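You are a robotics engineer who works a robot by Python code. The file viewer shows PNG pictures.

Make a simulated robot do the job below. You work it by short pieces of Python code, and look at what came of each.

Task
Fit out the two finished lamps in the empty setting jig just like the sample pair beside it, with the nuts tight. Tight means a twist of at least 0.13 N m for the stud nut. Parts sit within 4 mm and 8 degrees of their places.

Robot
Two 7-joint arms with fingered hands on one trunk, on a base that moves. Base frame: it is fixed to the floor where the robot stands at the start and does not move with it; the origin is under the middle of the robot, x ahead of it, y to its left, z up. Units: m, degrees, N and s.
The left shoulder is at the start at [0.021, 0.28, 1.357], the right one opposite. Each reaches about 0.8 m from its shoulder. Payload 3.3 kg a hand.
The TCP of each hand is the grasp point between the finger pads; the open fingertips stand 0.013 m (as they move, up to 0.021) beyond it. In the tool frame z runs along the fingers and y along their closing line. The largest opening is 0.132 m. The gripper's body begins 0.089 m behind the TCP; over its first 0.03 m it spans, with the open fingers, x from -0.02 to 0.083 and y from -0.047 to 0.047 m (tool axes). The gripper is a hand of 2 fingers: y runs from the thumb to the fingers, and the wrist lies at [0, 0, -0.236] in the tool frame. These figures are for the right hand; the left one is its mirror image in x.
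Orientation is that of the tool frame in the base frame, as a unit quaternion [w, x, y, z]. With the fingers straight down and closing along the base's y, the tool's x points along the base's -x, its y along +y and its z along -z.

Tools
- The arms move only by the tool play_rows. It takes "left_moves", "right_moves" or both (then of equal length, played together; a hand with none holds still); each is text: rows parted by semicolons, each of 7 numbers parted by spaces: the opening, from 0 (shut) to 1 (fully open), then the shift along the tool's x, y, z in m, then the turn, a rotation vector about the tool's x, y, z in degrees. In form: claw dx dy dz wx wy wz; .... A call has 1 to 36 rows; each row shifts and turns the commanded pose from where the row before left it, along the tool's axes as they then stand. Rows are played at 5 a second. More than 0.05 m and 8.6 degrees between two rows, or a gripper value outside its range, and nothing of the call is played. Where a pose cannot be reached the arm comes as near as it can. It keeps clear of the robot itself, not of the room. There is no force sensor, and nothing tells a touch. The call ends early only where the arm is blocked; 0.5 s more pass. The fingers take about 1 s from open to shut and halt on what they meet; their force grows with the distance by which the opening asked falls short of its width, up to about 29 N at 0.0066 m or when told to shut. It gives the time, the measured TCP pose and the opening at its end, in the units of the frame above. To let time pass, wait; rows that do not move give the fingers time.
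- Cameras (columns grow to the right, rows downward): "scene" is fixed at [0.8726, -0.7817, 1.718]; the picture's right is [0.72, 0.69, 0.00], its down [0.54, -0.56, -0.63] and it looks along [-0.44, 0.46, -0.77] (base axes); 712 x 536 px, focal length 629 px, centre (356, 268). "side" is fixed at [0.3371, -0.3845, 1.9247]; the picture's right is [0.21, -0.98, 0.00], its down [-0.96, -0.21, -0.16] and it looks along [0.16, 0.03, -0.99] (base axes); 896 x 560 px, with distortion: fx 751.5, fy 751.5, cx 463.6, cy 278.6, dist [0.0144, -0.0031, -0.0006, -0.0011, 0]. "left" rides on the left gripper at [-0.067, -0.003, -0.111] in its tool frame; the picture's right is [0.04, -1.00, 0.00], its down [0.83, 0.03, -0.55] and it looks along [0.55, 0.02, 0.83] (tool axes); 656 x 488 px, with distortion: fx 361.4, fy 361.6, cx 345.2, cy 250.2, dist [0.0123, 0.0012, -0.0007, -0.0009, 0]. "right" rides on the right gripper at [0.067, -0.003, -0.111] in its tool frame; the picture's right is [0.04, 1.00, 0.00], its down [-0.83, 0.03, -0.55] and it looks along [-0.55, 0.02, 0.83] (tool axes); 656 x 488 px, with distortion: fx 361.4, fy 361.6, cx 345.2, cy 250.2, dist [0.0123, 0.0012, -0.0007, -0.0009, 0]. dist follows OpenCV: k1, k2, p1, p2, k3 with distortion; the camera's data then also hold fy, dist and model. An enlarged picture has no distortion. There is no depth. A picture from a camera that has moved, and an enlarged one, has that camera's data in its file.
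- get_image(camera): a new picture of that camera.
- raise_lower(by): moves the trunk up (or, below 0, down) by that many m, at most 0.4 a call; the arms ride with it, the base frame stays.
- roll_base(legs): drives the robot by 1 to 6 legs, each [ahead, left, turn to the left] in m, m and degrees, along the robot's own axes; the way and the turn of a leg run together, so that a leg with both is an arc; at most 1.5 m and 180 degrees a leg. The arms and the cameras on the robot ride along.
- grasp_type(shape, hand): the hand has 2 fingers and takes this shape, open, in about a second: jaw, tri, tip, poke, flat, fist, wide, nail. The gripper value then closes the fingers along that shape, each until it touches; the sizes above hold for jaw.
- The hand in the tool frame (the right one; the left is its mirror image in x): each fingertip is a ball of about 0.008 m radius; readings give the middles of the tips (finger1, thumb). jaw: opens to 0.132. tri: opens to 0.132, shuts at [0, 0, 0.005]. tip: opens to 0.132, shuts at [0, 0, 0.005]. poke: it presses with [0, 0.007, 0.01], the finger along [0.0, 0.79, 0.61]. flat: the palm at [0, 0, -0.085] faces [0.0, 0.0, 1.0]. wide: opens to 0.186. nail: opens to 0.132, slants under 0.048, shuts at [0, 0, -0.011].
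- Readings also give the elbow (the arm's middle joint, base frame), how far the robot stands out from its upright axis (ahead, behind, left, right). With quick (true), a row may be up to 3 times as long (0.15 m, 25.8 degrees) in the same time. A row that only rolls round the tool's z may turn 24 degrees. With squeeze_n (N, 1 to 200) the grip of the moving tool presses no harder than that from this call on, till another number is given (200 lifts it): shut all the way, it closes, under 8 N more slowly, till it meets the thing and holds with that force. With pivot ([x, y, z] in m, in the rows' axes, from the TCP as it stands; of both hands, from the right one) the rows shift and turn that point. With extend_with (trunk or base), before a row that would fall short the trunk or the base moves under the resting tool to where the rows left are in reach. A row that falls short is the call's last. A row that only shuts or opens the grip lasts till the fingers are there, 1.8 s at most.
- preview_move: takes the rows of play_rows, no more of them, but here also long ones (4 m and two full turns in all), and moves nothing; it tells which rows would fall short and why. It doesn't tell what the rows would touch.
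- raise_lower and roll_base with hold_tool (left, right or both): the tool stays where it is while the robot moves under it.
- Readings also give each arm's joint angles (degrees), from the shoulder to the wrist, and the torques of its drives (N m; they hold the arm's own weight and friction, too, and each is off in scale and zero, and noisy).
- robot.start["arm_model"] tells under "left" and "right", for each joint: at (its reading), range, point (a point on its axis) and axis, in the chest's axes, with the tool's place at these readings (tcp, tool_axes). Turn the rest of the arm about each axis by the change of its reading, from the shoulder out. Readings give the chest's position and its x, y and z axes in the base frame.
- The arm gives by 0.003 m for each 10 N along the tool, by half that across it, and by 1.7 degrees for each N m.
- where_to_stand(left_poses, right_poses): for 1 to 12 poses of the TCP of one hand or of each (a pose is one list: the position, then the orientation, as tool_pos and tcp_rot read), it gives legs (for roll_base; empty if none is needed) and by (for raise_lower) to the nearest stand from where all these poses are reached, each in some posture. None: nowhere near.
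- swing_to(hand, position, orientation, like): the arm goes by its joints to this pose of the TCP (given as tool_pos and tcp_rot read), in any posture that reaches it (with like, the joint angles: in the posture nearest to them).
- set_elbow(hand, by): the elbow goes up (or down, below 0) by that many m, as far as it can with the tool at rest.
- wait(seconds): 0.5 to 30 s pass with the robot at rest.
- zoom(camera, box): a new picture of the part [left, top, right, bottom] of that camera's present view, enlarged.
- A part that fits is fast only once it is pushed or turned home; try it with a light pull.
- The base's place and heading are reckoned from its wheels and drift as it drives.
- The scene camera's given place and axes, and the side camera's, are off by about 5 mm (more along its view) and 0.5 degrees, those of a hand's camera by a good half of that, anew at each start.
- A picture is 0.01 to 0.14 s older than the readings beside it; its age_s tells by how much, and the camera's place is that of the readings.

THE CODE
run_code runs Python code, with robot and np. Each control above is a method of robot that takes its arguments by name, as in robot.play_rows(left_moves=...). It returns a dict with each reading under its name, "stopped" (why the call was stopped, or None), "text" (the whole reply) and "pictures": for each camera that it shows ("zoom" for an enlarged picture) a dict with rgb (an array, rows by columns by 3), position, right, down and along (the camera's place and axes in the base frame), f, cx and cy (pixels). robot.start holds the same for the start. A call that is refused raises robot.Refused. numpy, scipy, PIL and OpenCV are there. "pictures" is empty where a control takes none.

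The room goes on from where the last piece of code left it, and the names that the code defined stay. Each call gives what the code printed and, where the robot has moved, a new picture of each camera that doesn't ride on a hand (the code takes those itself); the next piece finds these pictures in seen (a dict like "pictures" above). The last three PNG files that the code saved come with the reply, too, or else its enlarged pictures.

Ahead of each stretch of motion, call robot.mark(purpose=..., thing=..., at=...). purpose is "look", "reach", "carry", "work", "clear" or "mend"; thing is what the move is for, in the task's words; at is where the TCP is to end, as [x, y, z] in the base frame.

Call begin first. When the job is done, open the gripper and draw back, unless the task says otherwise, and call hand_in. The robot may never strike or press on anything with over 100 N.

Request:
begin()

```text
The code runs in /workdir/runs/start0.
time_s: 0.0
left_tool_pos: [0.2827, -0.0334, 1.1153]
left_tcp_rot: [-0.001, 0.0, 1.0, 0.001]
left_width: 0.132
left_shape: jaw
left_fingertips: [[0.0004, 0.0742, 0.0055], [0.0001, -0.0753, 0.0052]]
left_joint angles: [106.6, -15.9, -91.8, 89.3, -83.7, 15.8, -74.1]
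left_joint torques: [11.56, 2.53, 5.21, -0.74, -0.05, -0.09, -0.04]
left_elbow: [0.2804, 0.1711, 1.431]
right_tool_pos: [0.2759, -0.3846, 1.1971]
right_tcp_rot: [-0.001, -0.001, 1.0, 0.001]
right_width: 0.1321
right_shape: jaw
right_fingertips: [[0.0, 0.0737, 0.0051], [-0.0003, -0.0738, 0.0053]]
right_joint angles: [-12.6, 132.1, 23.7, 130.7, -64.5, 33.5, 62.3]
right_joint torques: [5.9, 6.06, 3.29, -2.09, -0.17, 0.01, 0.06]
right_elbow: [0.0909, -0.4913, 1.5498]
trunk travel left (down, up): [-0.638, 0.123]
robot x, y, heading: [-0.0039, 0.0027, -0.2]
stands out: [0.373, 0.28, 0.342, 0.567]
chest position: [0.0045, -0.0033, 1.3574]
chest axes: [[1.0, 0.0, -0.0053], [0.0, 1.0, 0.0022], [0.0053, -0.0022, 1.0]]
at 0 s; pictures: scene, side
```

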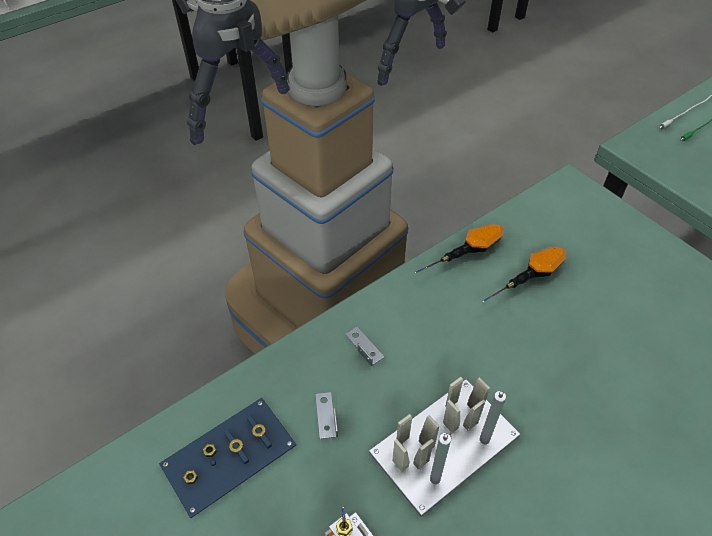

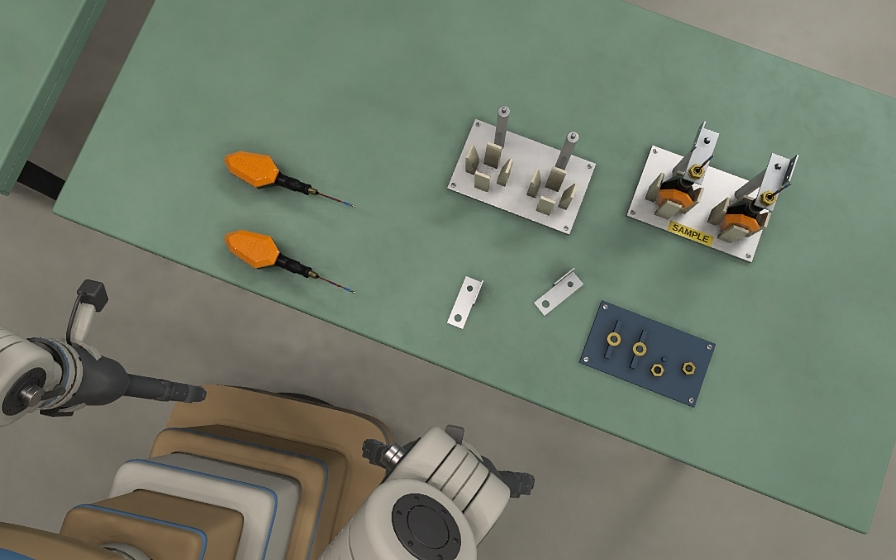

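```python
import numpy as np, cv2, json
from PIL import Image
print(robot.start.keys())
print(robot.start['arm_model'])
def save(p,name):
    Image.fromarray(p['rgb']).save(name)
def Z(cam,box,name):
    r=robot.zoom(camera=cam,box=box)
    p=r['pictures']['zoom']; save(p,name); return p
z1=Z('side',[615,110,815,275],'a1.png')
z2=Z('side',[430,90,620,250],'a2.png')
z3=Z('side',[570,290,730,415],'a3.png')
print({k:v for k,v in z1.items() if k!='rgb'}, z1['rgb'].shape)
print({k:v for k,v in robot.start['pictures']['side'].items() if k!='rgb'})
```

```text
dict_keys(['stopped', 'text', 'time_s', 'left_tool_pos', 'left_tcp_rot', 'left_width', 'left_shape', 'left_fingertips', 'left_joint angles', 'left_joint torques', 'left_elbow', 'right_tool_pos', 'right_tcp_rot', 'right_width', 'right_shape', 'right_fingertips', 'right_joint angles', 'right_joint torques', 'right_elbow', 'trunk travel left (down, up)', 'robot x, y, heading', 'stands out', 'chest position', 'chest axes', 'pictures', 'arm_model'])
{'left': {'at': [106.58, -15.92, -91.84, 89.34, -83.71, 15.78, -74.12], 'range': [[-66.0, 170.0], [-23.0, 147.0], [-147.0, 147.0], [2.0, 144.0], [-84.0, 84.0], [-115.0, 115.0], [-172.0, 172.0]], 'point': [[0.0161, 0.2171, 0.0005], [0.0161, 0.2832, 0.0003], [0.0966, 0.2593, 0.0246], [0.2771, 0.1763, 0.0781], [0.2552, -0.0222, 0.0653], [0.2742, -0.0276, -0.0027], [0.2746, -0.0278, -0.0577]], 'axis': [[0.0, -1.0, 0.0022], [-0.288, 0.0021, 0.9576], [-0.9209, 0.2737, -0.2776], [0.2963, 0.0288, -0.9547], [-0.9238, 0.2626, -0.2788], [0.2736, 0.9618, -0.0008], [-0.0066, 0.0027, 1.0]], 'slides': [False, False, False, False, False, False, False], 'tcp': [0.2758, -0.0283, -0.239], 'tool_axes': [[-1.0, 0.0001, -0.0066], [0.0001, 1.0, -0.0027], [0.0066, -0.0027, -1.0]]}, 'right': {'at': [-12.62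, 132.06, 23.71, 130.68, -64.52, 33.47, 62.27], 'range': [[-66.0, 170.0], [-23.0, 147.0], [-147.0, 147.0], [2.0, 144.0], [-84.0, 84.0], [-115.0, 115.0], [-172.0, 172.0]], 'point': [[0.0161, -0.2112, 0.0014], [0.0161, -0.2773, 0.0016], [0.0288, -0.342, 0.0588], [0.0853, -0.4854, 0.1952], [0.2314, -0.3602, 0.1403], [0.2664, -0.3786, 0.0816], [0.2668, -0.3788, 0.0266]], 'axis': [[0.0, -1.0, 0.0022], [-0.9764, 0.0005, 0.2157], [0.1445, -0.741, 0.6558], [-0.2459, 0.615, 0.7492], [0.7344, -0.3862, 0.5581], [0.4653, 0.8852, 0.0003], [0.0072, -0.0035, -1.0]], 'slides': [False, False, False, False, False, False, False], 'tcp': [0.2681, -0.3794, -0.1547], 'tool_axes': [[-1.0, 0.0, -0.0072], [0.0, 1.0, -0.0035], [0.0072, -0.0035, -1.0]]}}
{'position': array([ 0.3371, -0.3845,  1.9247]), 'right': array([ 0.2134, -0.977 ,  0.    ]), 'down': array([-0.9643, -0.2106, -0.1607]), 'along': array([ 0.157 ,  0.0343, -0.987 ]), 'f': 2565.8, 'cx': -409.5, 'cy': 574.9, 'age_s': 0.032} (563, 896, 3)
{'position': array([ 0.3371, -0.3845,  1.9247]), 'right': array([ 0.2134, -0.977 ,  0.    ]), 'down': array([-0.9643, -0.2106, -0.1607]), 'along': array([ 0.157 ,  0.0343, -0.987 ]), 'f': 751.5, 'cx': 463.6, 'cy': 278.6, 'fy': 751.5, 'dist': array([ 0.0144, -0.0031, -0.0006, -0.0011,  0.    ]), 'model': 'radial', 'age_s': 0.032}
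at 0 s; pictures: a1.png, a2.png, a3.png
```

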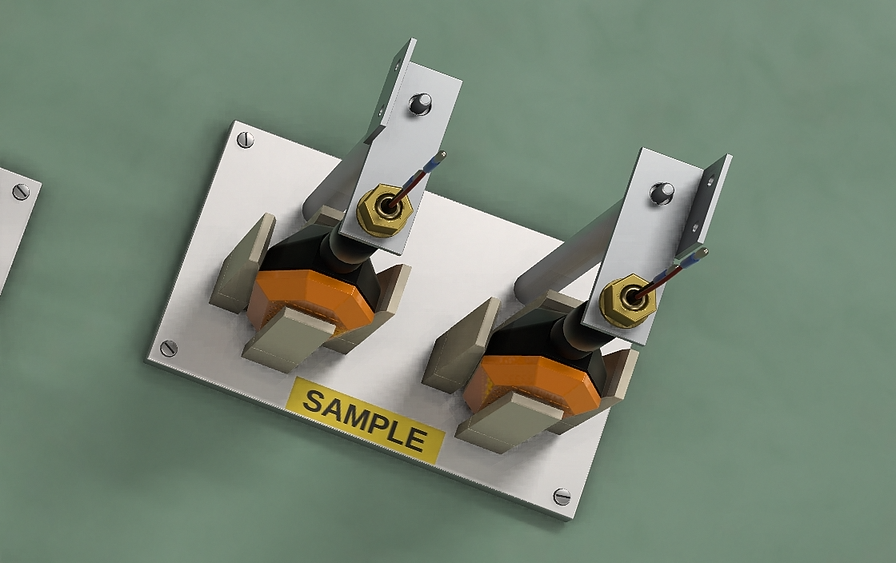

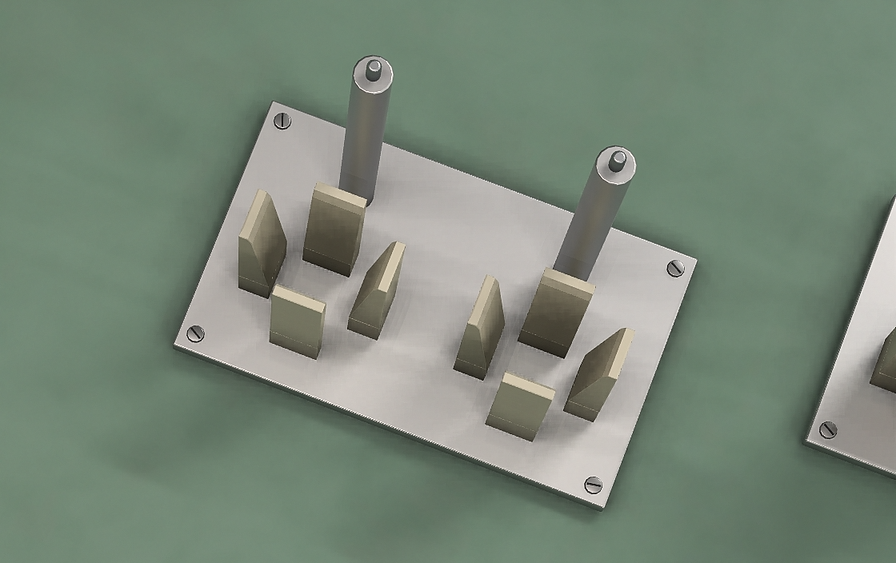

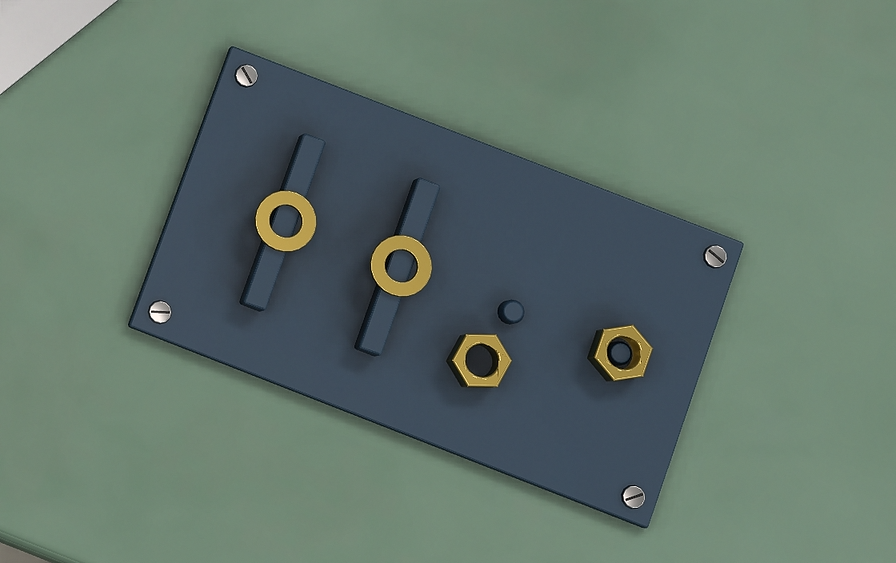

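```python
z4=Z('side',[210,135,370,310],'a1.png')
z5=Z('side',[435,255,595,340],'a2.png')
z6=Z('side',[665,115,815,225],'a3.png')
```

```text
at 0 s; pictures: a1.png, a2.png, a3.png
```

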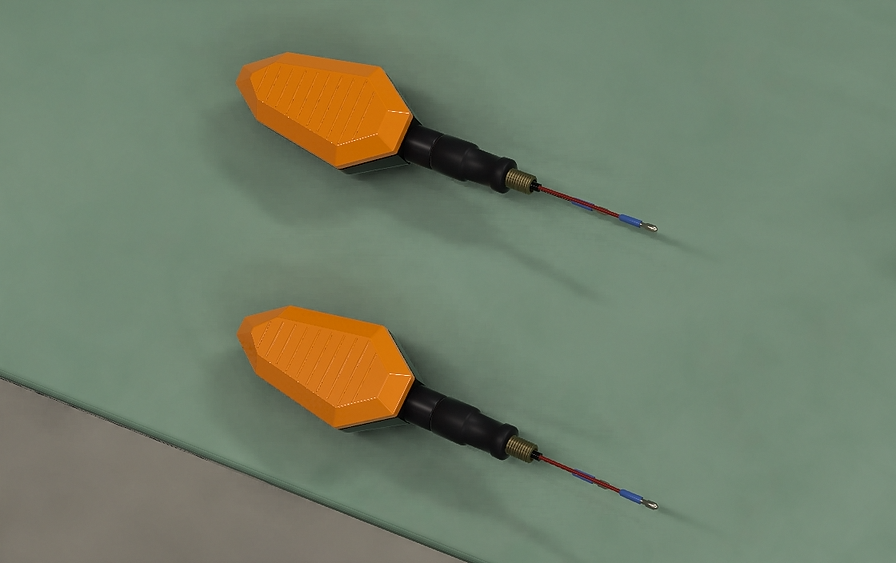

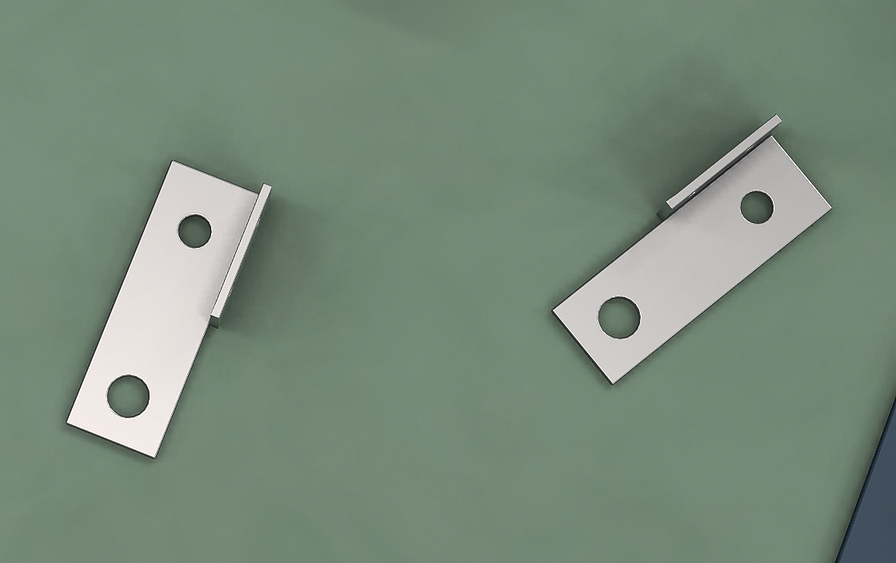

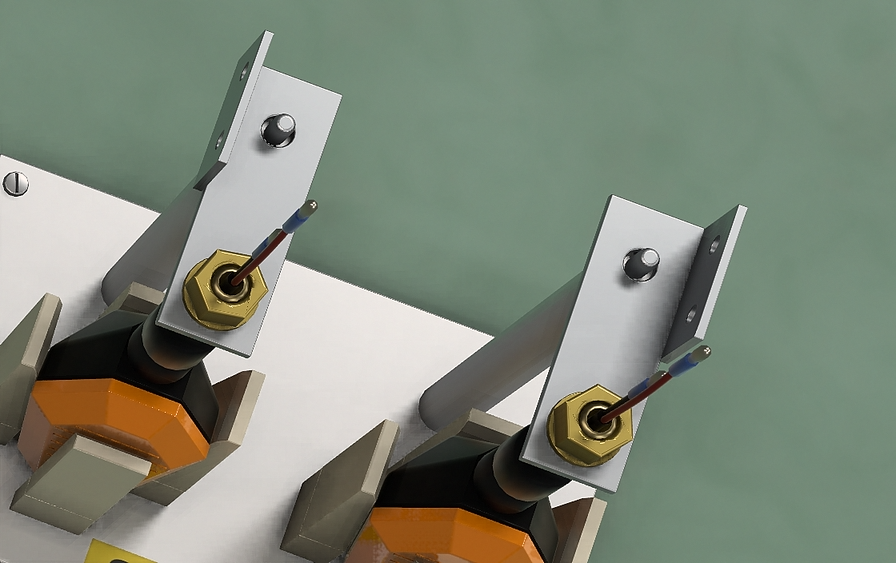

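```python
s1=Z('scene',[400,210,580,315],'a1.png')
s2=Z('scene',[355,365,535,525],'a2.png')
s3=Z('scene',[150,385,310,525],'a3.png')
```

```text
at 0 s; pictures: a1.png, a2.png, a3.png
```

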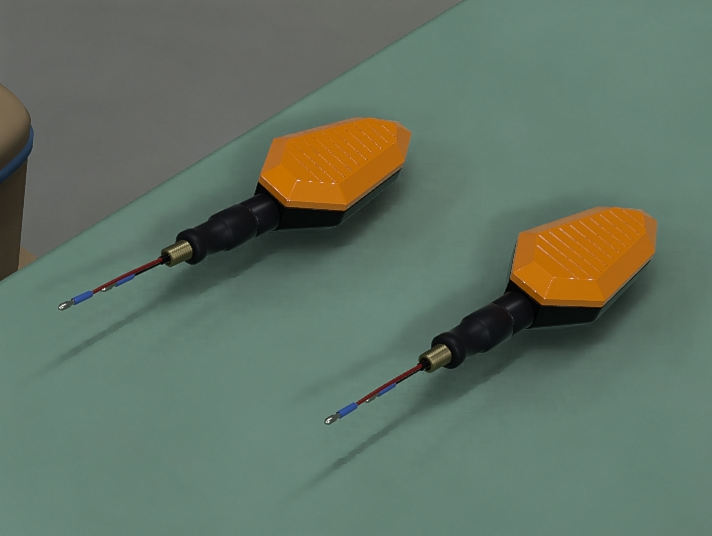

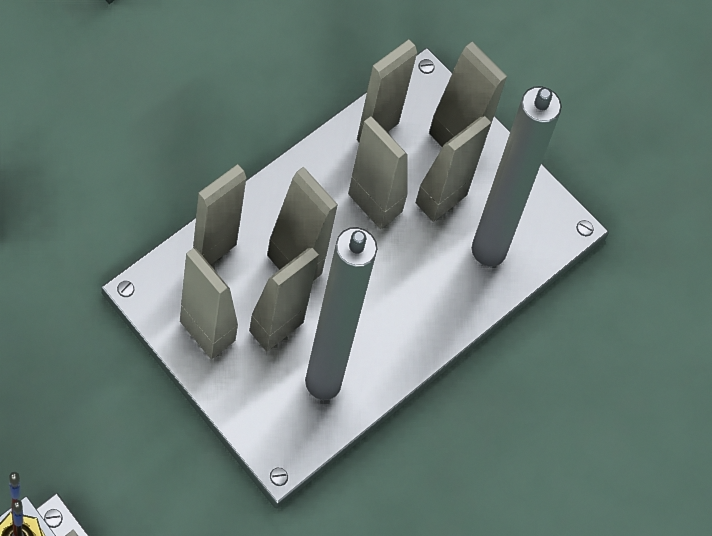

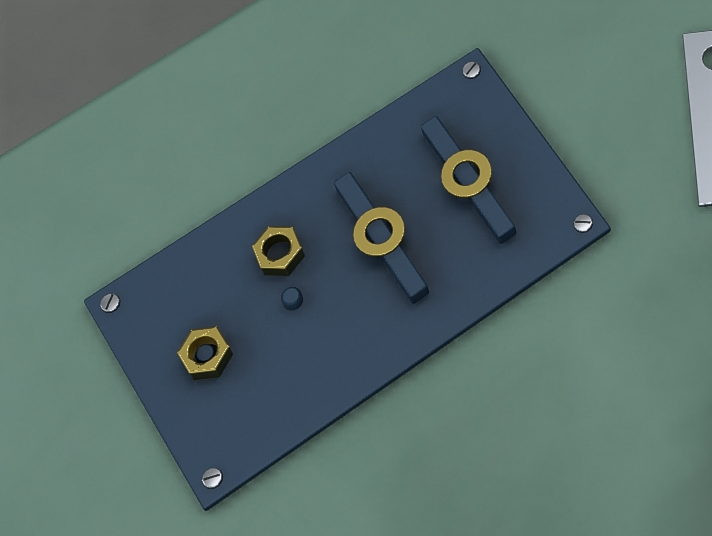

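```python
s4=Z('scene',[290,315,410,445],'a1.png')
s5=Z('scene',[290,450,410,536],'a2.png')
pl=robot.get_image(camera='left')['pictures']['left']; pr=robot.get_image(camera='right')['pictures']['right']
Image.fromarray(np.hstack([pl['rgb'],pr['rgb']])).save('a3.png')
```

```text
at 0 s; pictures: a1.png, a2.png, a3.png
```

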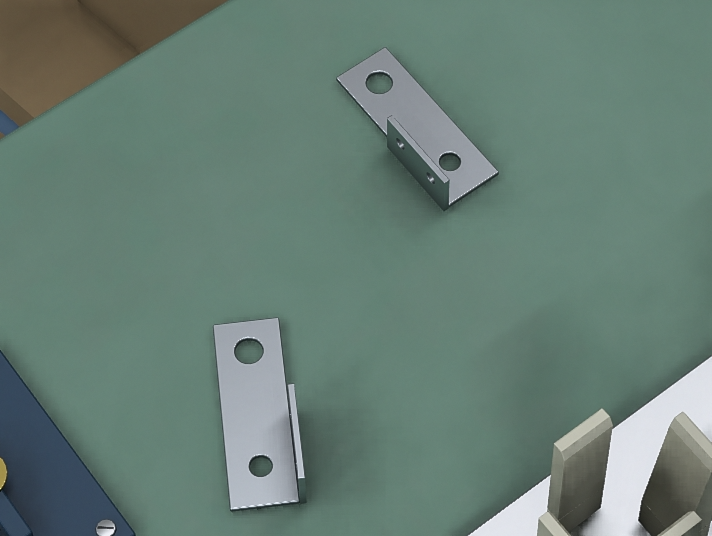

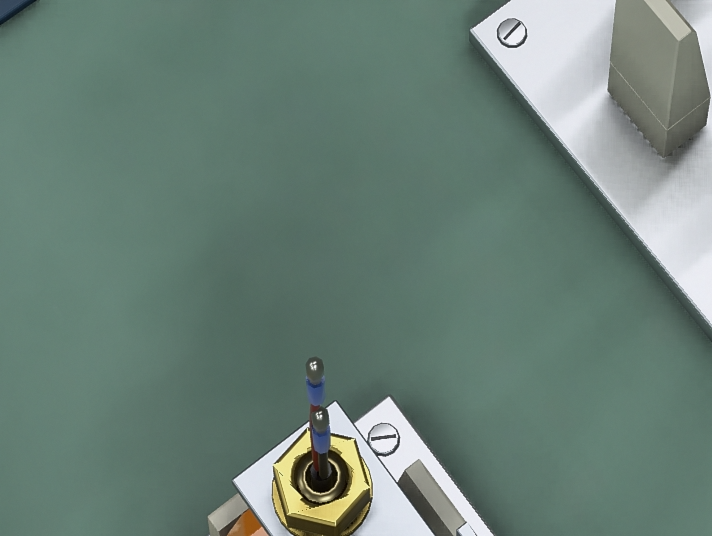

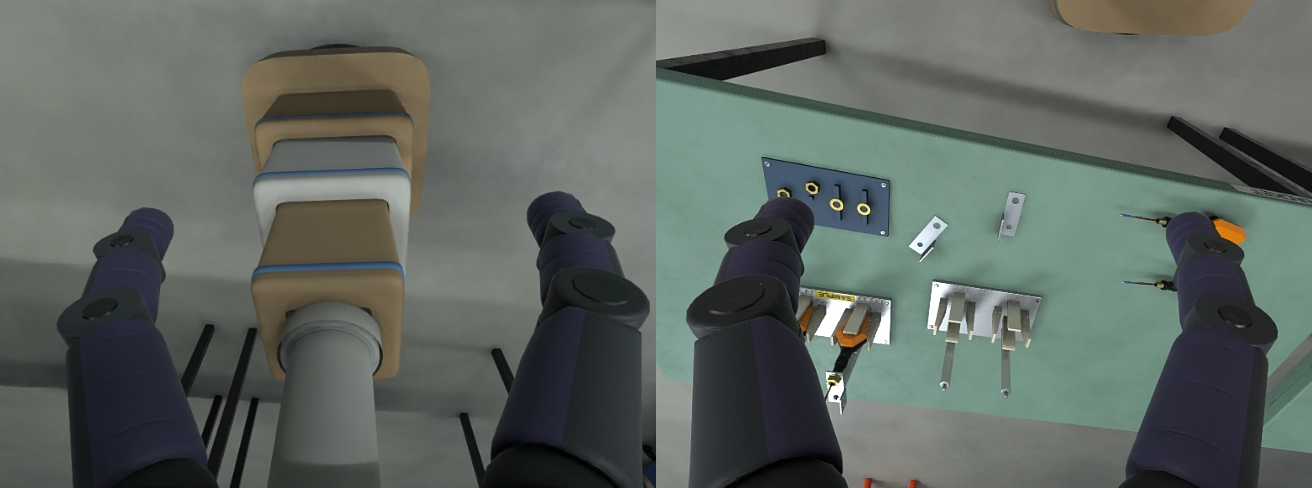

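```python
r1=Z('right',[130,270,270,420],'a1.png')
r2=Z('right',[260,270,410,410],'a2.png')
r3=Z('right',[95,145,245,250],'a3.png')
print({k:v for k,v in r1.items() if k!='rgb'})
```

```text
{'position': array([ 0.2086, -0.3883,  1.3069]), 'right': array([-4.020e-02,  9.992e-01, -3.000e-04]), 'down': array([0.8336, 0.0337, 0.5514]), 'along': array([ 0.551 ,  0.022 , -0.8343]), 'f': 1181.8, 'cx': 800.1, 'cy': -64.7, 'age_s': 0.017}
at 0 s; pictures: a1.png, a2.png, a3.png
```

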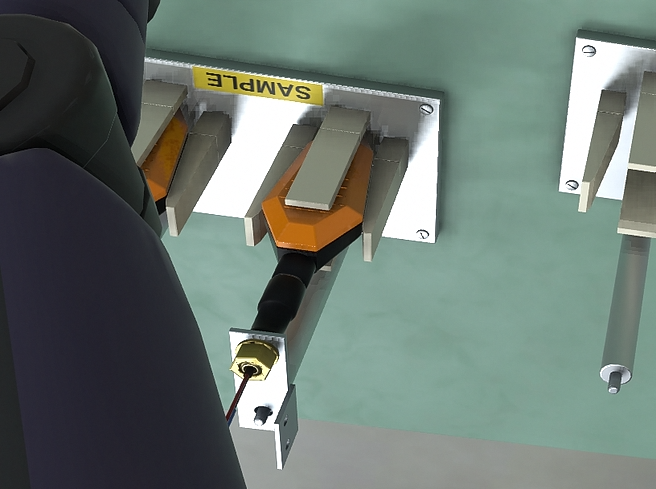

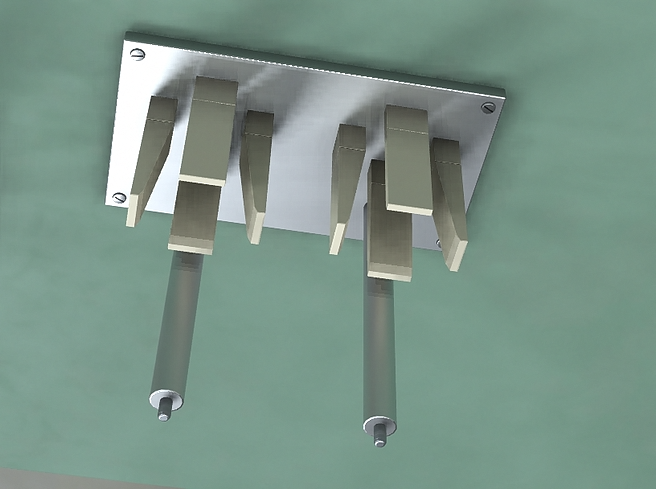

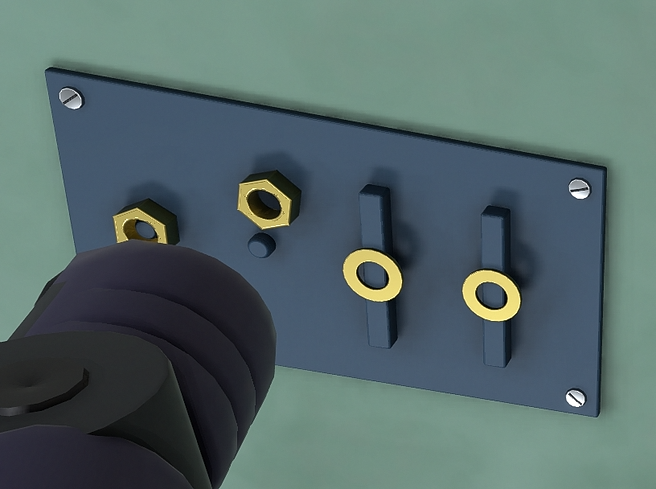

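```python
from scipy.spatial.transform import Rotation as Rot
from scipy.optimize import least_squares
np.set_printoptions(precision=4,suppress=True,linewidth=150)
def camR(p):
    M=np.array([p['right'],p['down'],p['along']],float)
    u,s,vt=np.linalg.svd(M); return u@vt
def undist(p,uv):
    uv=np.array(uv,float)
    if 'dist' in p:
        K=np.array([[p['f'],0,p['cx']],[0,p.get('fy',p['f']),p['cy']],[0,0,1.]])
        return cv2.undistortPoints(uv.reshape(1,1,2),K,np.array(p['dist'])).ravel()
    return np.array([(uv[0]-p['cx'])/p['f'],(uv[1]-p['cy'])/p['f']])
def ray0(p,uv):
    n=undist(p,uv); d=camR(p).T@np.array([n[0],n[1],1.]); return np.array(p['position'],float),d/np.linalg.norm(d)
def tri_rays(rs):
    A=np.zeros((3,3));b=np.zeros(3)
    for o,d in rs:
        P=np.eye(3)-np.outer(d,d);A+=P;b+=P@o
    x=np.linalg.solve(A,b)
    return x,[np.linalg.norm(np.cross(x-o,d)) for o,d in rs]
for p in (z1,z2,z3,z4,z5,z6): p['cam']='side'
for p in (s1,s2,s3,s4,s5): p['cam']='scene'
for p in (r1,r2,r3): p['cam']='right'
obs={
'jNL':[(z2,(196,334)),(s2,(427,66)),(r2,(488,107))],
'jFL':[(z2,(283,121)),(s2,(585,228))],
'jFR':[(z2,(676,268)),(s2,(279,476)),(r2,(119,198))],
'jNR':[(z2,(593,485)),(s2,(126,289)),(r2,(138,55))],
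'pinL':[(z2,(375,66)),(s2,(545,93)),(r2,(380,443))],
'pinR':[(z2,(619,158)),(s2,(359,237)),(r2,(164,417))],
'postL':[(z2,(373,74.5)),(s2,(542,104.5)),(r2,(380,426))],
'postR':[(z2,(616,164.5)),(s2,(356.5,246.5)),(r2,(166,400))],
'tFL':[(z3,(246,75)),(s3,(582,223)),(r3,(575,398))],
'tNL':[(z3,(160,312)),(s3,(471,69)),(r3,(579,188))],
'tFR':[(z3,(715,256)),(s3,(212,478))],
'tNR':[(z3,(634,496)),(s3,(110,302)),(r3,(70,98))],
'w1':[(z3,(286,221)),(s3,(466,173)),(r3,(492,295))],
'w2':[(z3,(401,266)),(s3,(379,231)),(r3,(372,274))],
'n1':[(z3,(481,360)),(s3,(277,247)),(r3,(265,203))],
'n2':[(z3,(622,352)),(s3,(204,349)),(r3,(142,226))],
'b1big':[(z5,(128,396)),(s4,(379,82))],
'b1small':[(z5,(194.5,231)),(s4,(450,161))],
'b2big':[(z5,(619,317.5)),(s4,(248.5,350.5))],
'b2small':[(z5,(757,207.5)),(s4,(260.5,465.5))],
'l1tip':[(z4,(657,507)),(s1,(59,307))],
'l2tip':[(z4,(657,229)),(s1,(325,422))],
'l1stud':[(z4,(535,454)),(s1,(167,258))],
'l2stud':[(z4,(534,186)),(s1,(425,363))],
'sFL':[(z1,(245,140)),(s5,(384,438)),(r1,(422,234))],
'sNL':[(z1,(169,348)),(r1,(427,109))],
'sWire':[(z6,(314,204)),(s5,(315,361))],
'sNut':[(z6,(230,287)),(s5,(321,478)),(r1,(250,368))],
'sPin':[(z6,(285,124)),(r1,(260,420))],
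}
for k,v in obs.items():
    x,e=tri_rays([ray0(p,uv) for p,uv in v]); print(k,x,np.array(e)*1000)
```

```text
jNL [ 0.6553 -0.2995  0.8007] [0.7151 4.8994 5.5456]
jFL [ 0.7595 -0.3146  0.805 ] [1.8422 1.8422]
jFR [ 0.7293 -0.4997  0.8016] [0.9854 4.042  4.9571]
jNR [ 0.6255 -0.4831  0.8019] [1.125  3.6868 4.7999]
pinL [ 0.7327 -0.3552  0.9497] [0.5987 4.6144 5.1122]
pinR [ 0.7164 -0.4548  0.9496] [0.6683 4.0748 4.7169]
postL [ 0.733  -0.355   0.9403] [0.6008 4.5781 5.1389]
postR [ 0.7165 -0.4549  0.9408] [1.0025 4.1227 5.0031]
tFL [ 0.519  -0.5645  0.7998] [1.6924 3.0339 4.7153]
tNL [ 0.4353 -0.5511  0.8006] [1.6291 3.341  4.9502]
tFR [ 0.4938 -0.726   0.7987] [0.5043 0.5043]
tNR [ 0.4094 -0.7138  0.8015] [1.4852 2.642  4.0687]
w1 [ 0.4728 -0.5846  0.8088] [1.3632 3.1227 4.4775]
w2 [ 0.4663 -0.6244  0.8089] [1.4782 3.163  4.618 ]
n1 [ 0.4417 -0.6558  0.8074] [1.5329 2.8009 4.3086]
n2 [ 0.4535 -0.7007  0.8057] [1.8807 2.8942 4.7027]
b1big [ 0.4566 -0.3489  0.7983] [1.1926 1.1926]
b1small [ 0.5043 -0.3567  0.7983] [1.3315 1.3315]
b2big [ 0.5056 -0.4738  0.7976] [1.0636 1.0636]
b2small [ 0.5431 -0.5044  0.7975] [1.1533 1.1533]
l1tip [ 0.4573 -0.1948  0.8336] [1.2485 1.2485]
l2tip [ 0.584  -0.1641  0.8339] [1.3873 1.3873]
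l1stud [ 0.4706 -0.1323  0.8251] [1.7529 1.7529]
l2stud [ 0.594  -0.1009  0.8258] [1.8391 1.8391]
sFL [ 0.7112 -0.581   0.8775] [32.6848 24.5445 18.1918]
sNL [ 0.6725 -0.5807  0.7985] [2.5204 2.5204]
sWire [ 0.7012 -0.6243  1.0215] [1.1855 1.1855]
sNut [ 0.7005 -0.6262  0.953 ] [0.6761 3.2229 3.8925]
sPin [ 0.7504 -0.6363  0.9458] [2.057 2.057]
at 0 s; pictures: none, as the robot has not moved
```

```python
obs['sFL']=[(z1,(245,140)),(r1,(422,234))]
obs['sNL']=[(z1,(169,348)),(r1,(427,109)),(s5,(384,438))]
cams=['side','scene','right']
corr={c:np.zeros(6) for c in ['side','scene','right','left']}
def campose(p,c6=None):
    if c6 is None: c6=corr[p['cam']]
    R=camR(p); o=np.array(p['position'],float)
    return o+R.T@c6[:3], Rot.from_rotvec(c6[3:]).as_matrix()@R
def ray(p,uv,c6=None):
    o,R=campose(p,c6); n=undist(p,uv); d=R.T@np.array([n[0],n[1],1.]); return o,d/np.linalg.norm(d)
def proj(p,X,c6=None):
    o,R=campose(p,c6); X=np.atleast_2d(X); q=(X-o)@R.T
    if 'dist' in p:
        K=np.array([[p['f'],0,p['cx']],[0,p.get('fy',p['f']),p['cy']],[0,0,1.]])
        uv=cv2.projectPoints(q.astype(float),np.zeros(3),np.zeros(3),K,np.array(p['dist']))[0].reshape(-1,2)
    else: uv=q[:,:2]/q[:,2:]*p['f']+[p['cx'],p['cy']]
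    return uv if len(uv)>1 else uv[0]
def tri(v): return tri_rays([ray(p,uv) for p,uv in v])
def onz(p,uv,z):
    o,d=ray(p,uv); return o+d*(z-o[2])/d[2]
sig={'side':np.array([.004,.004,.008,*[np.radians(.4)]*3]),'scene':np.array([.004,.004,.008,*[np.radians(.4)]*3]),'right':np.array([.002,.002,.004,*[np.radians(.25)]*3]),'left':np.array([.002,.002,.004,*[np.radians(.25)]*3])}
def BA(obs,levels,cams=cams,extra=None):
    keys=list(obs); X0=np.array([tri(obs[k])[0] for k in keys])
    def res(v):
        C={c:v[6*i:6*i+6] for i,c in enumerate(cams)}; X=dict(zip(keys,v[6*len(cams):].reshape(-1,3)))
        r=[C[c]/sig[c] for c in cams]
        for k in keys:
            for p,uv in obs[k]: r.append((proj(p,X[k],C[p['cam']])-uv)/1.0)
        for g in levels:
            z=np.array([X[k][2] for k in g]); r.append((z-z.mean())/0.0002)
        if extra: r.append(extra(X,C))
        return np.concatenate(r)
    v0=np.concatenate([corr[c] for c in cams]+[X0.ravel()])
    s=least_squares(res,v0,loss='soft_l1',x_scale=0.001)
    for i,c in enumerate(cams): corr[c]=s.x[6*i:6*i+6]
    X=dict(zip(keys,s.x[6*len(cams):].reshape(-1,3)))
    return X,s
levels=[['jNL','jFL','jFR','jNR','sFL','sNL'],['tFL','tNL','tFR','tNR'],['b1big','b1small','b2big','b2small'],['pinL','pinR'],['postL','postR']]
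X,s=BA(obs,levels)
for c in cams: print(c,corr[c][:3]*1000,np.degrees(corr[c][3:]))
for k in obs: print(k,X[k],[np.round(proj(p,X[k])-uv,1) for p,uv in obs[k]])
```

```text
side [ 1.9363 -0.306  -0.3031] [ 0.1418 -0.0762  0.1998]
scene [-2.0083  3.0784  3.1527] [-0.0391  0.2392  0.0217]
right [ 1.1251  0.2373 -1.9595] [ 0.2424 -0.0883 -0.051 ]
jNL [ 0.6528 -0.3026  0.8049] [array([-0.2, -0.4]), array([-0.6, -0.1]), array([-0.1,  0.3])]
jFL [ 0.7562 -0.319   0.8049] [array([-0.2, -0.3]), array([-0.3,  0.1])]
jFR [ 0.7275 -0.5018  0.805 ] [array([-0.3,  0.2]), array([0.1, 0.3]), array([-0. , -0.2])]
jNR [ 0.6241 -0.4855  0.8049] [array([ 0.2, -0.3]), array([ 0.3, -0.6]), array([-0.5, -0.3])]
pinL [ 0.7303 -0.3578  0.9526] [array([-0.2,  0.3]), array([0. , 0.5]), array([0.2, 0.1])]
pinR [ 0.7146 -0.4571  0.9525] [array([ 0.2, -0.2]), array([-0.1, -0.3]), array([0.1, 0.1])]
postL [ 0.7305 -0.3576  0.9435] [array([ 0.2, -0. ]), array([-0.2, -0.1]), array([0.3, 0.3])]
postR [ 0.7148 -0.4571  0.9435] [array([0.1, 0.9]), array([0.2, 0.5]), array([0.5, 0.3])]
tFL [ 0.5185 -0.567   0.8013] [array([ 0.9, -0. ]), array([ 0.9, -0.4]), array([ 0. , -0.4])]
tNL [ 0.4349 -0.5538  0.8013] [array([ 0.3, -0.1]), array([-0.2, -0.2]), array([ 0.3, -0.1])]
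tFR [ 0.4928 -0.73    0.8013] [array([ 0.5, -0. ]), array([ 0.2, -0.4])]
tNR [ 0.4095 -0.7168  0.8014] [array([-0.3,  0. ]), array([-0.1,  0.4]), array([ 0. , -0.1])]
w1 [ 0.4725 -0.5872  0.8098] [array([-0.2, -0.4]), array([ 0.2, -0.1]), array([-0.5, -0.3])]
w2 [ 0.4661 -0.627   0.8097] [array([ 0.2, -0.2]), array([-0.4, -0.1]), array([ 0.4, -0. ])]
n1 [ 0.4416 -0.6586  0.8078] [array([0., 0.]), array([ 0.2, -0. ]), array([-0.1, -0. ])]
n2 [ 0.4537 -0.7034  0.8069] [array([-0.8,  1.9]), array([-0.5,  0.6]), array([0.2, 3.6])]
b1big [ 0.4541 -0.3539  0.7982] [array([ 0.1, -0. ]), array([ 0.1, -0.2])]
b1small [ 0.5018 -0.3617  0.7982] [array([-0. , -0.1]), array([-0.2, -0. ])]
b2big [ 0.5035 -0.4786  0.7982] [array([0.1, 0.1]), array([ 0.1, -0. ])]
b2small [ 0.5411 -0.509   0.7982] [array([-0.2,  0. ]), array([-0.1,  0.2])]
l1tip [ 0.4543 -0.1998  0.8324] [array([0.3, 0.4]), array([ 0.4, -0.1])]
l2tip [ 0.5807 -0.1688  0.8327] [array([0.3, 0.5]), array([ 0.6, -0.1])]
l1stud [ 0.4673 -0.1373  0.8237] [array([-0.3, -0.4]), array([-0.5,  0.1])]
l2stud [ 0.5904 -0.1057  0.8244] [array([-0.1, -0.2]), array([-0.3,  0.1])]
sFL [ 0.7735 -0.5967  0.8049] [array([-0.,  0.]), array([-0.,  0.])]
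sNL [ 0.6702 -0.5803  0.805 ] [array([-0.6,  0.4]), array([-1.,  0.]), array([0.3, 0.1])]
sWire [ 0.6997 -0.6278  1.0225] [array([0., 0.]), array([ 0., -0.])]
sNut [ 0.6997 -0.6281  0.9554] [array([ 0.1, -0.6]), array([-0.3, -0.1]), array([ 0.2, -0.5])]
sPin [ 0.7487 -0.6359  0.9504] [array([-0.2, -0.1]), array([-0.5, -0.2])]
at 0 s; pictures: none, as the robot has not moved
```

```python
def Z(cam,box,name=None,scale=1):
    r=robot.zoom(camera=cam,box=[float(b) for b in box])
    p=r['pictures']['zoom']; p['cam']=cam
    if name:
        im=p['rgb']
        if scale!=1: im=cv2.resize(im,None,fx=scale,fy=scale,interpolation=cv2.INTER_CUBIC)
        Image.fromarray(im).save(name)
    return p
zl1=Z('side',[215,215,365,309],'a1.png',2)
sl1=Z('scene',[405,210,515,292],'a2.png',2)
sl2=Z('scene',[470,232,580,314],'a3.png',2)
```

```text
at 0 s; pictures: a1.png, a2.png, a3.png
```

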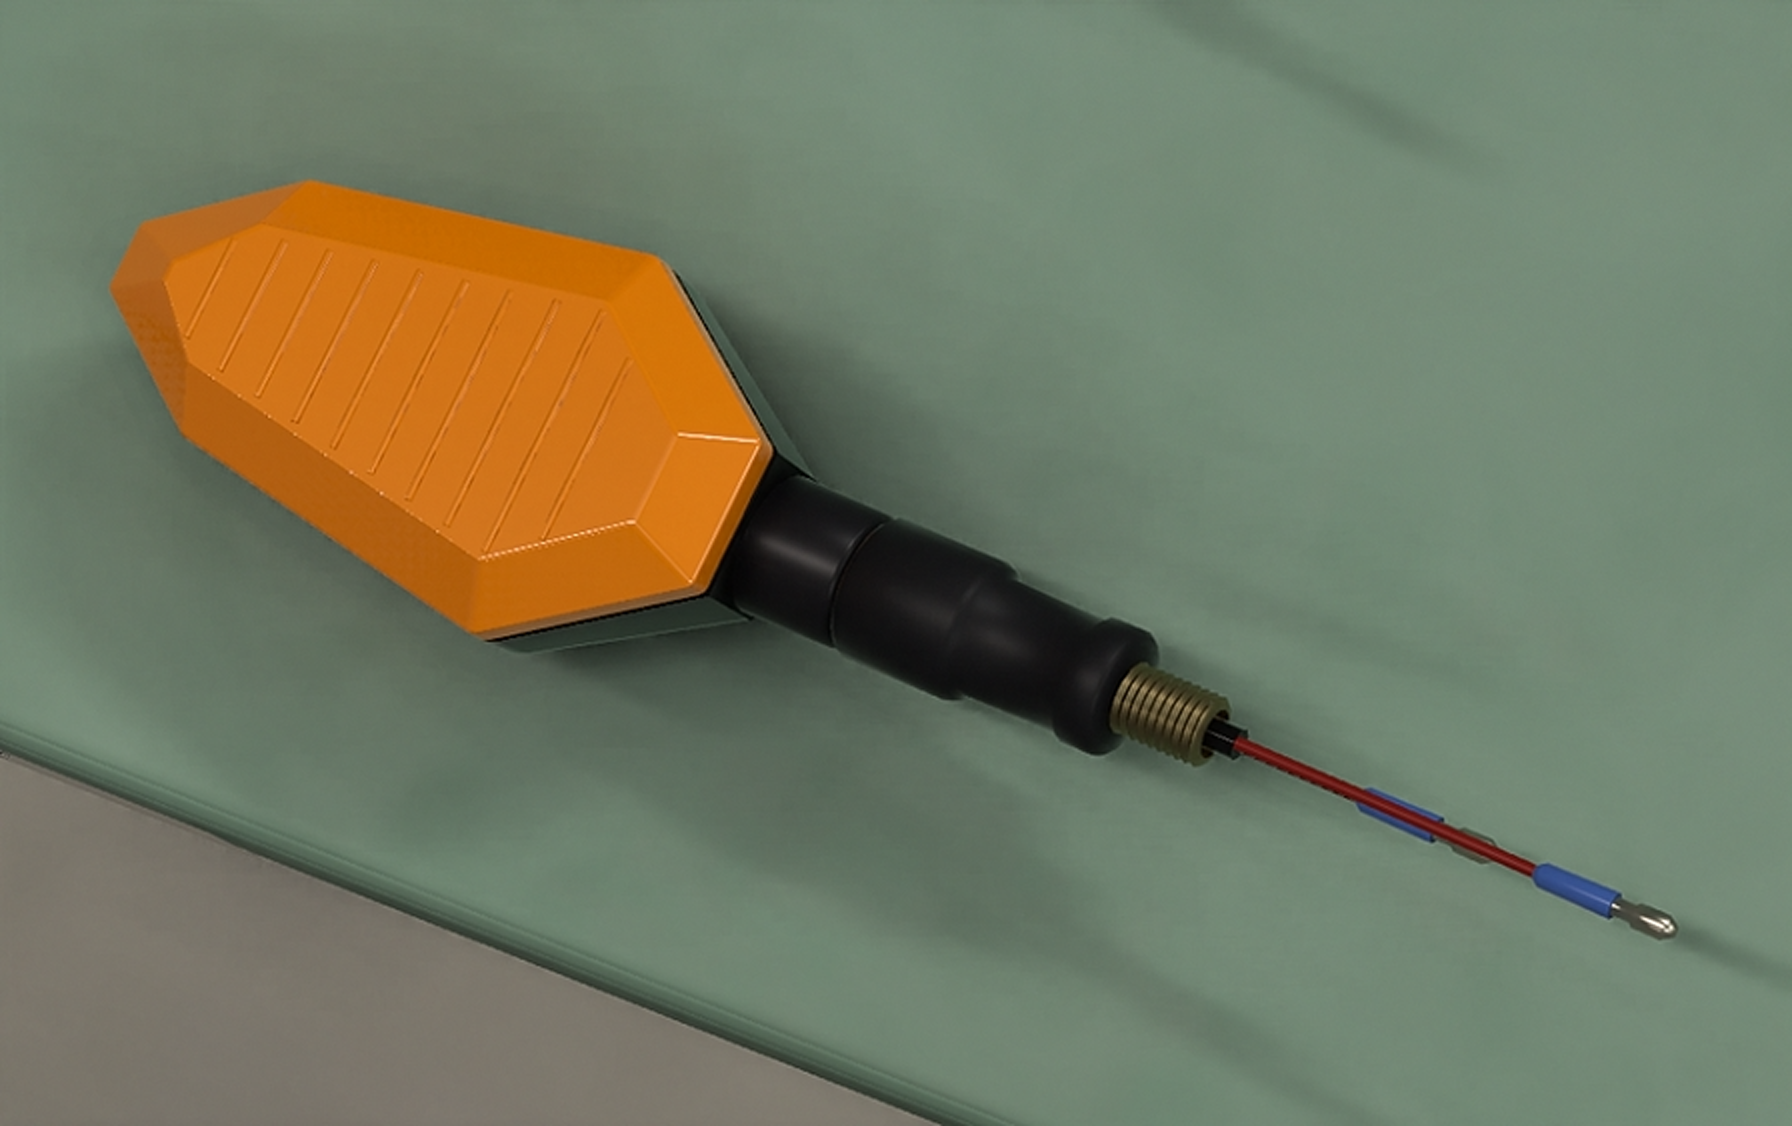

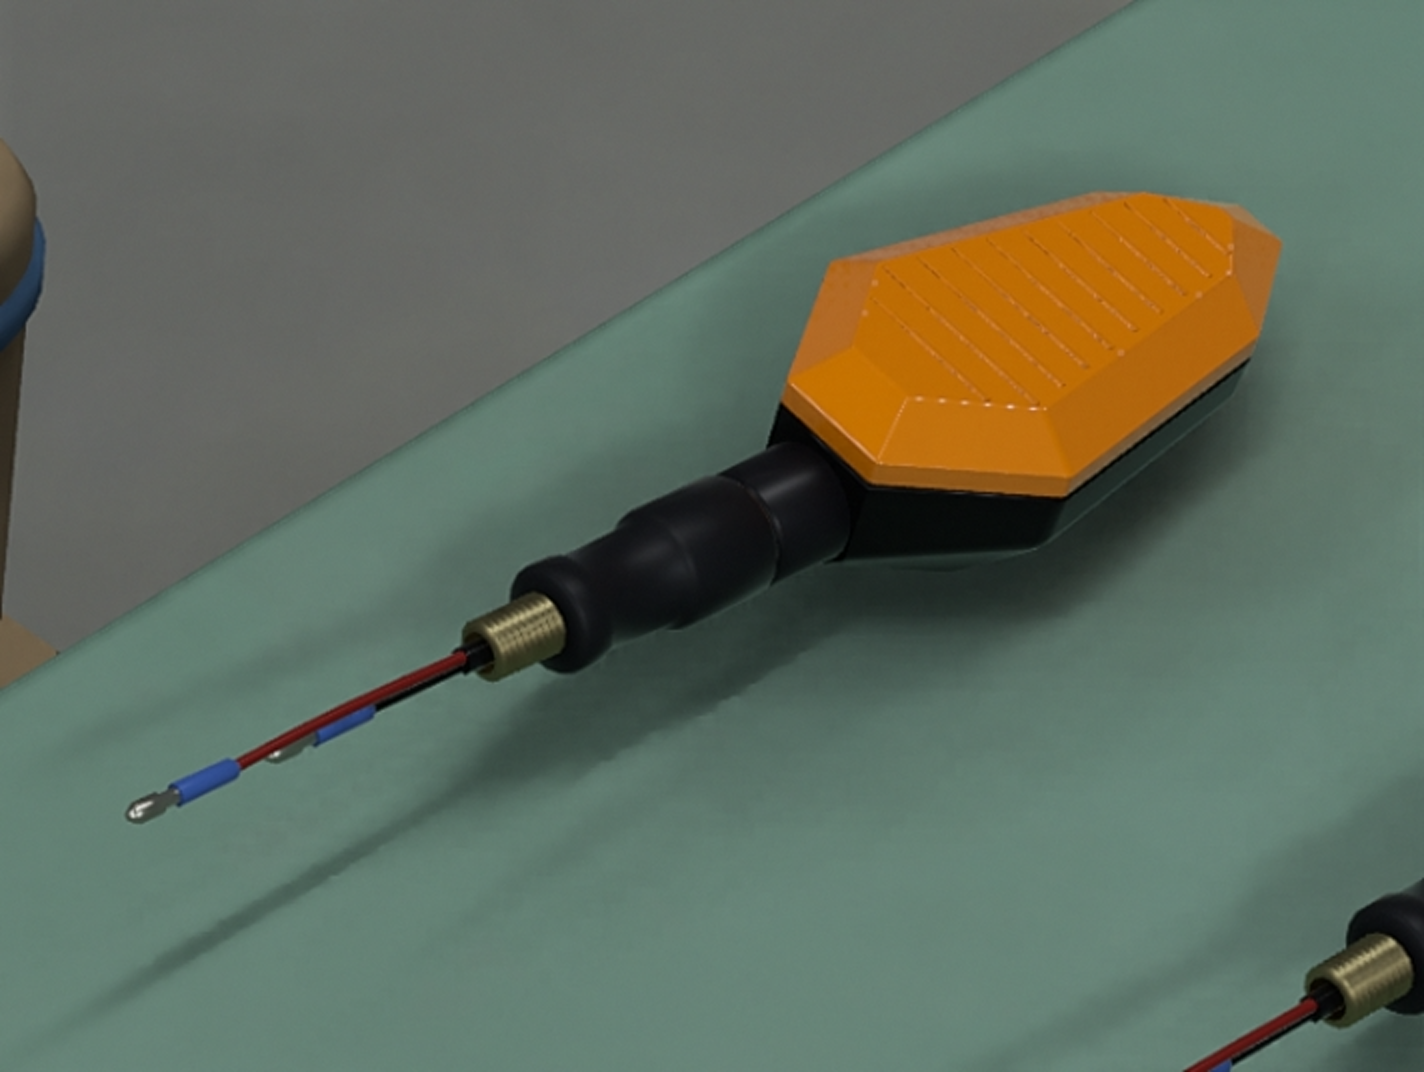

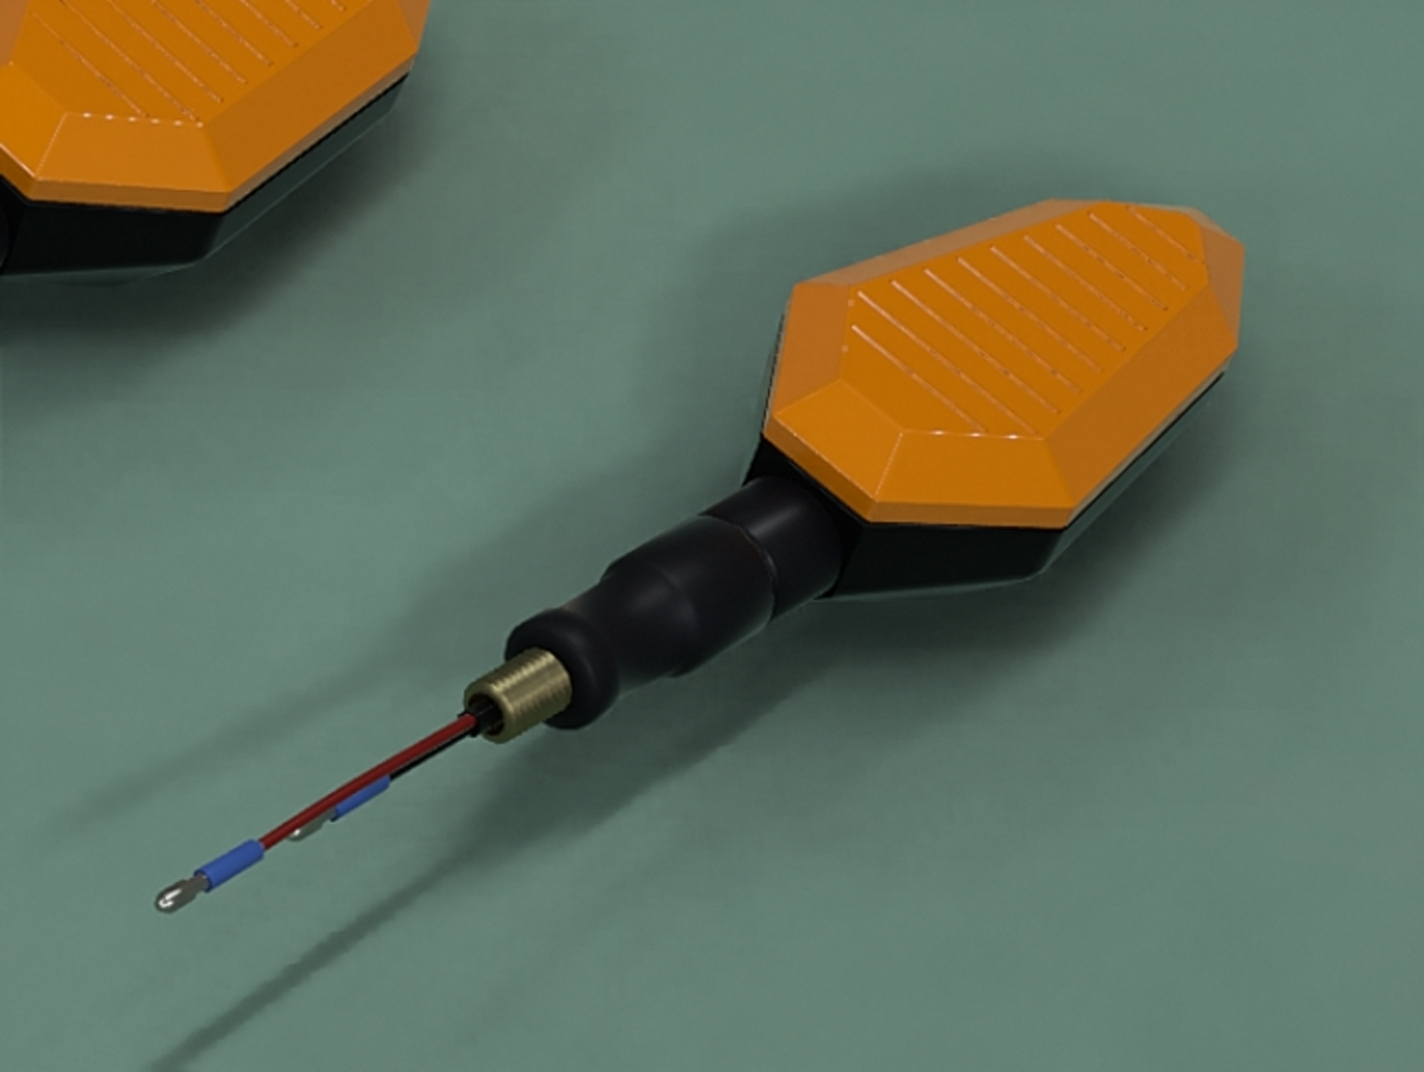

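```python
zl2=Z('side',[215,135,365,229],'a1.png',2)
zs=Z('side',[670,130,800,212],'a2.png',2)
rs=Z('right',[150,335,220,410],'a3.png',2)
```

```text
at 0 s; pictures: a1.png, a2.png, a3.png
```

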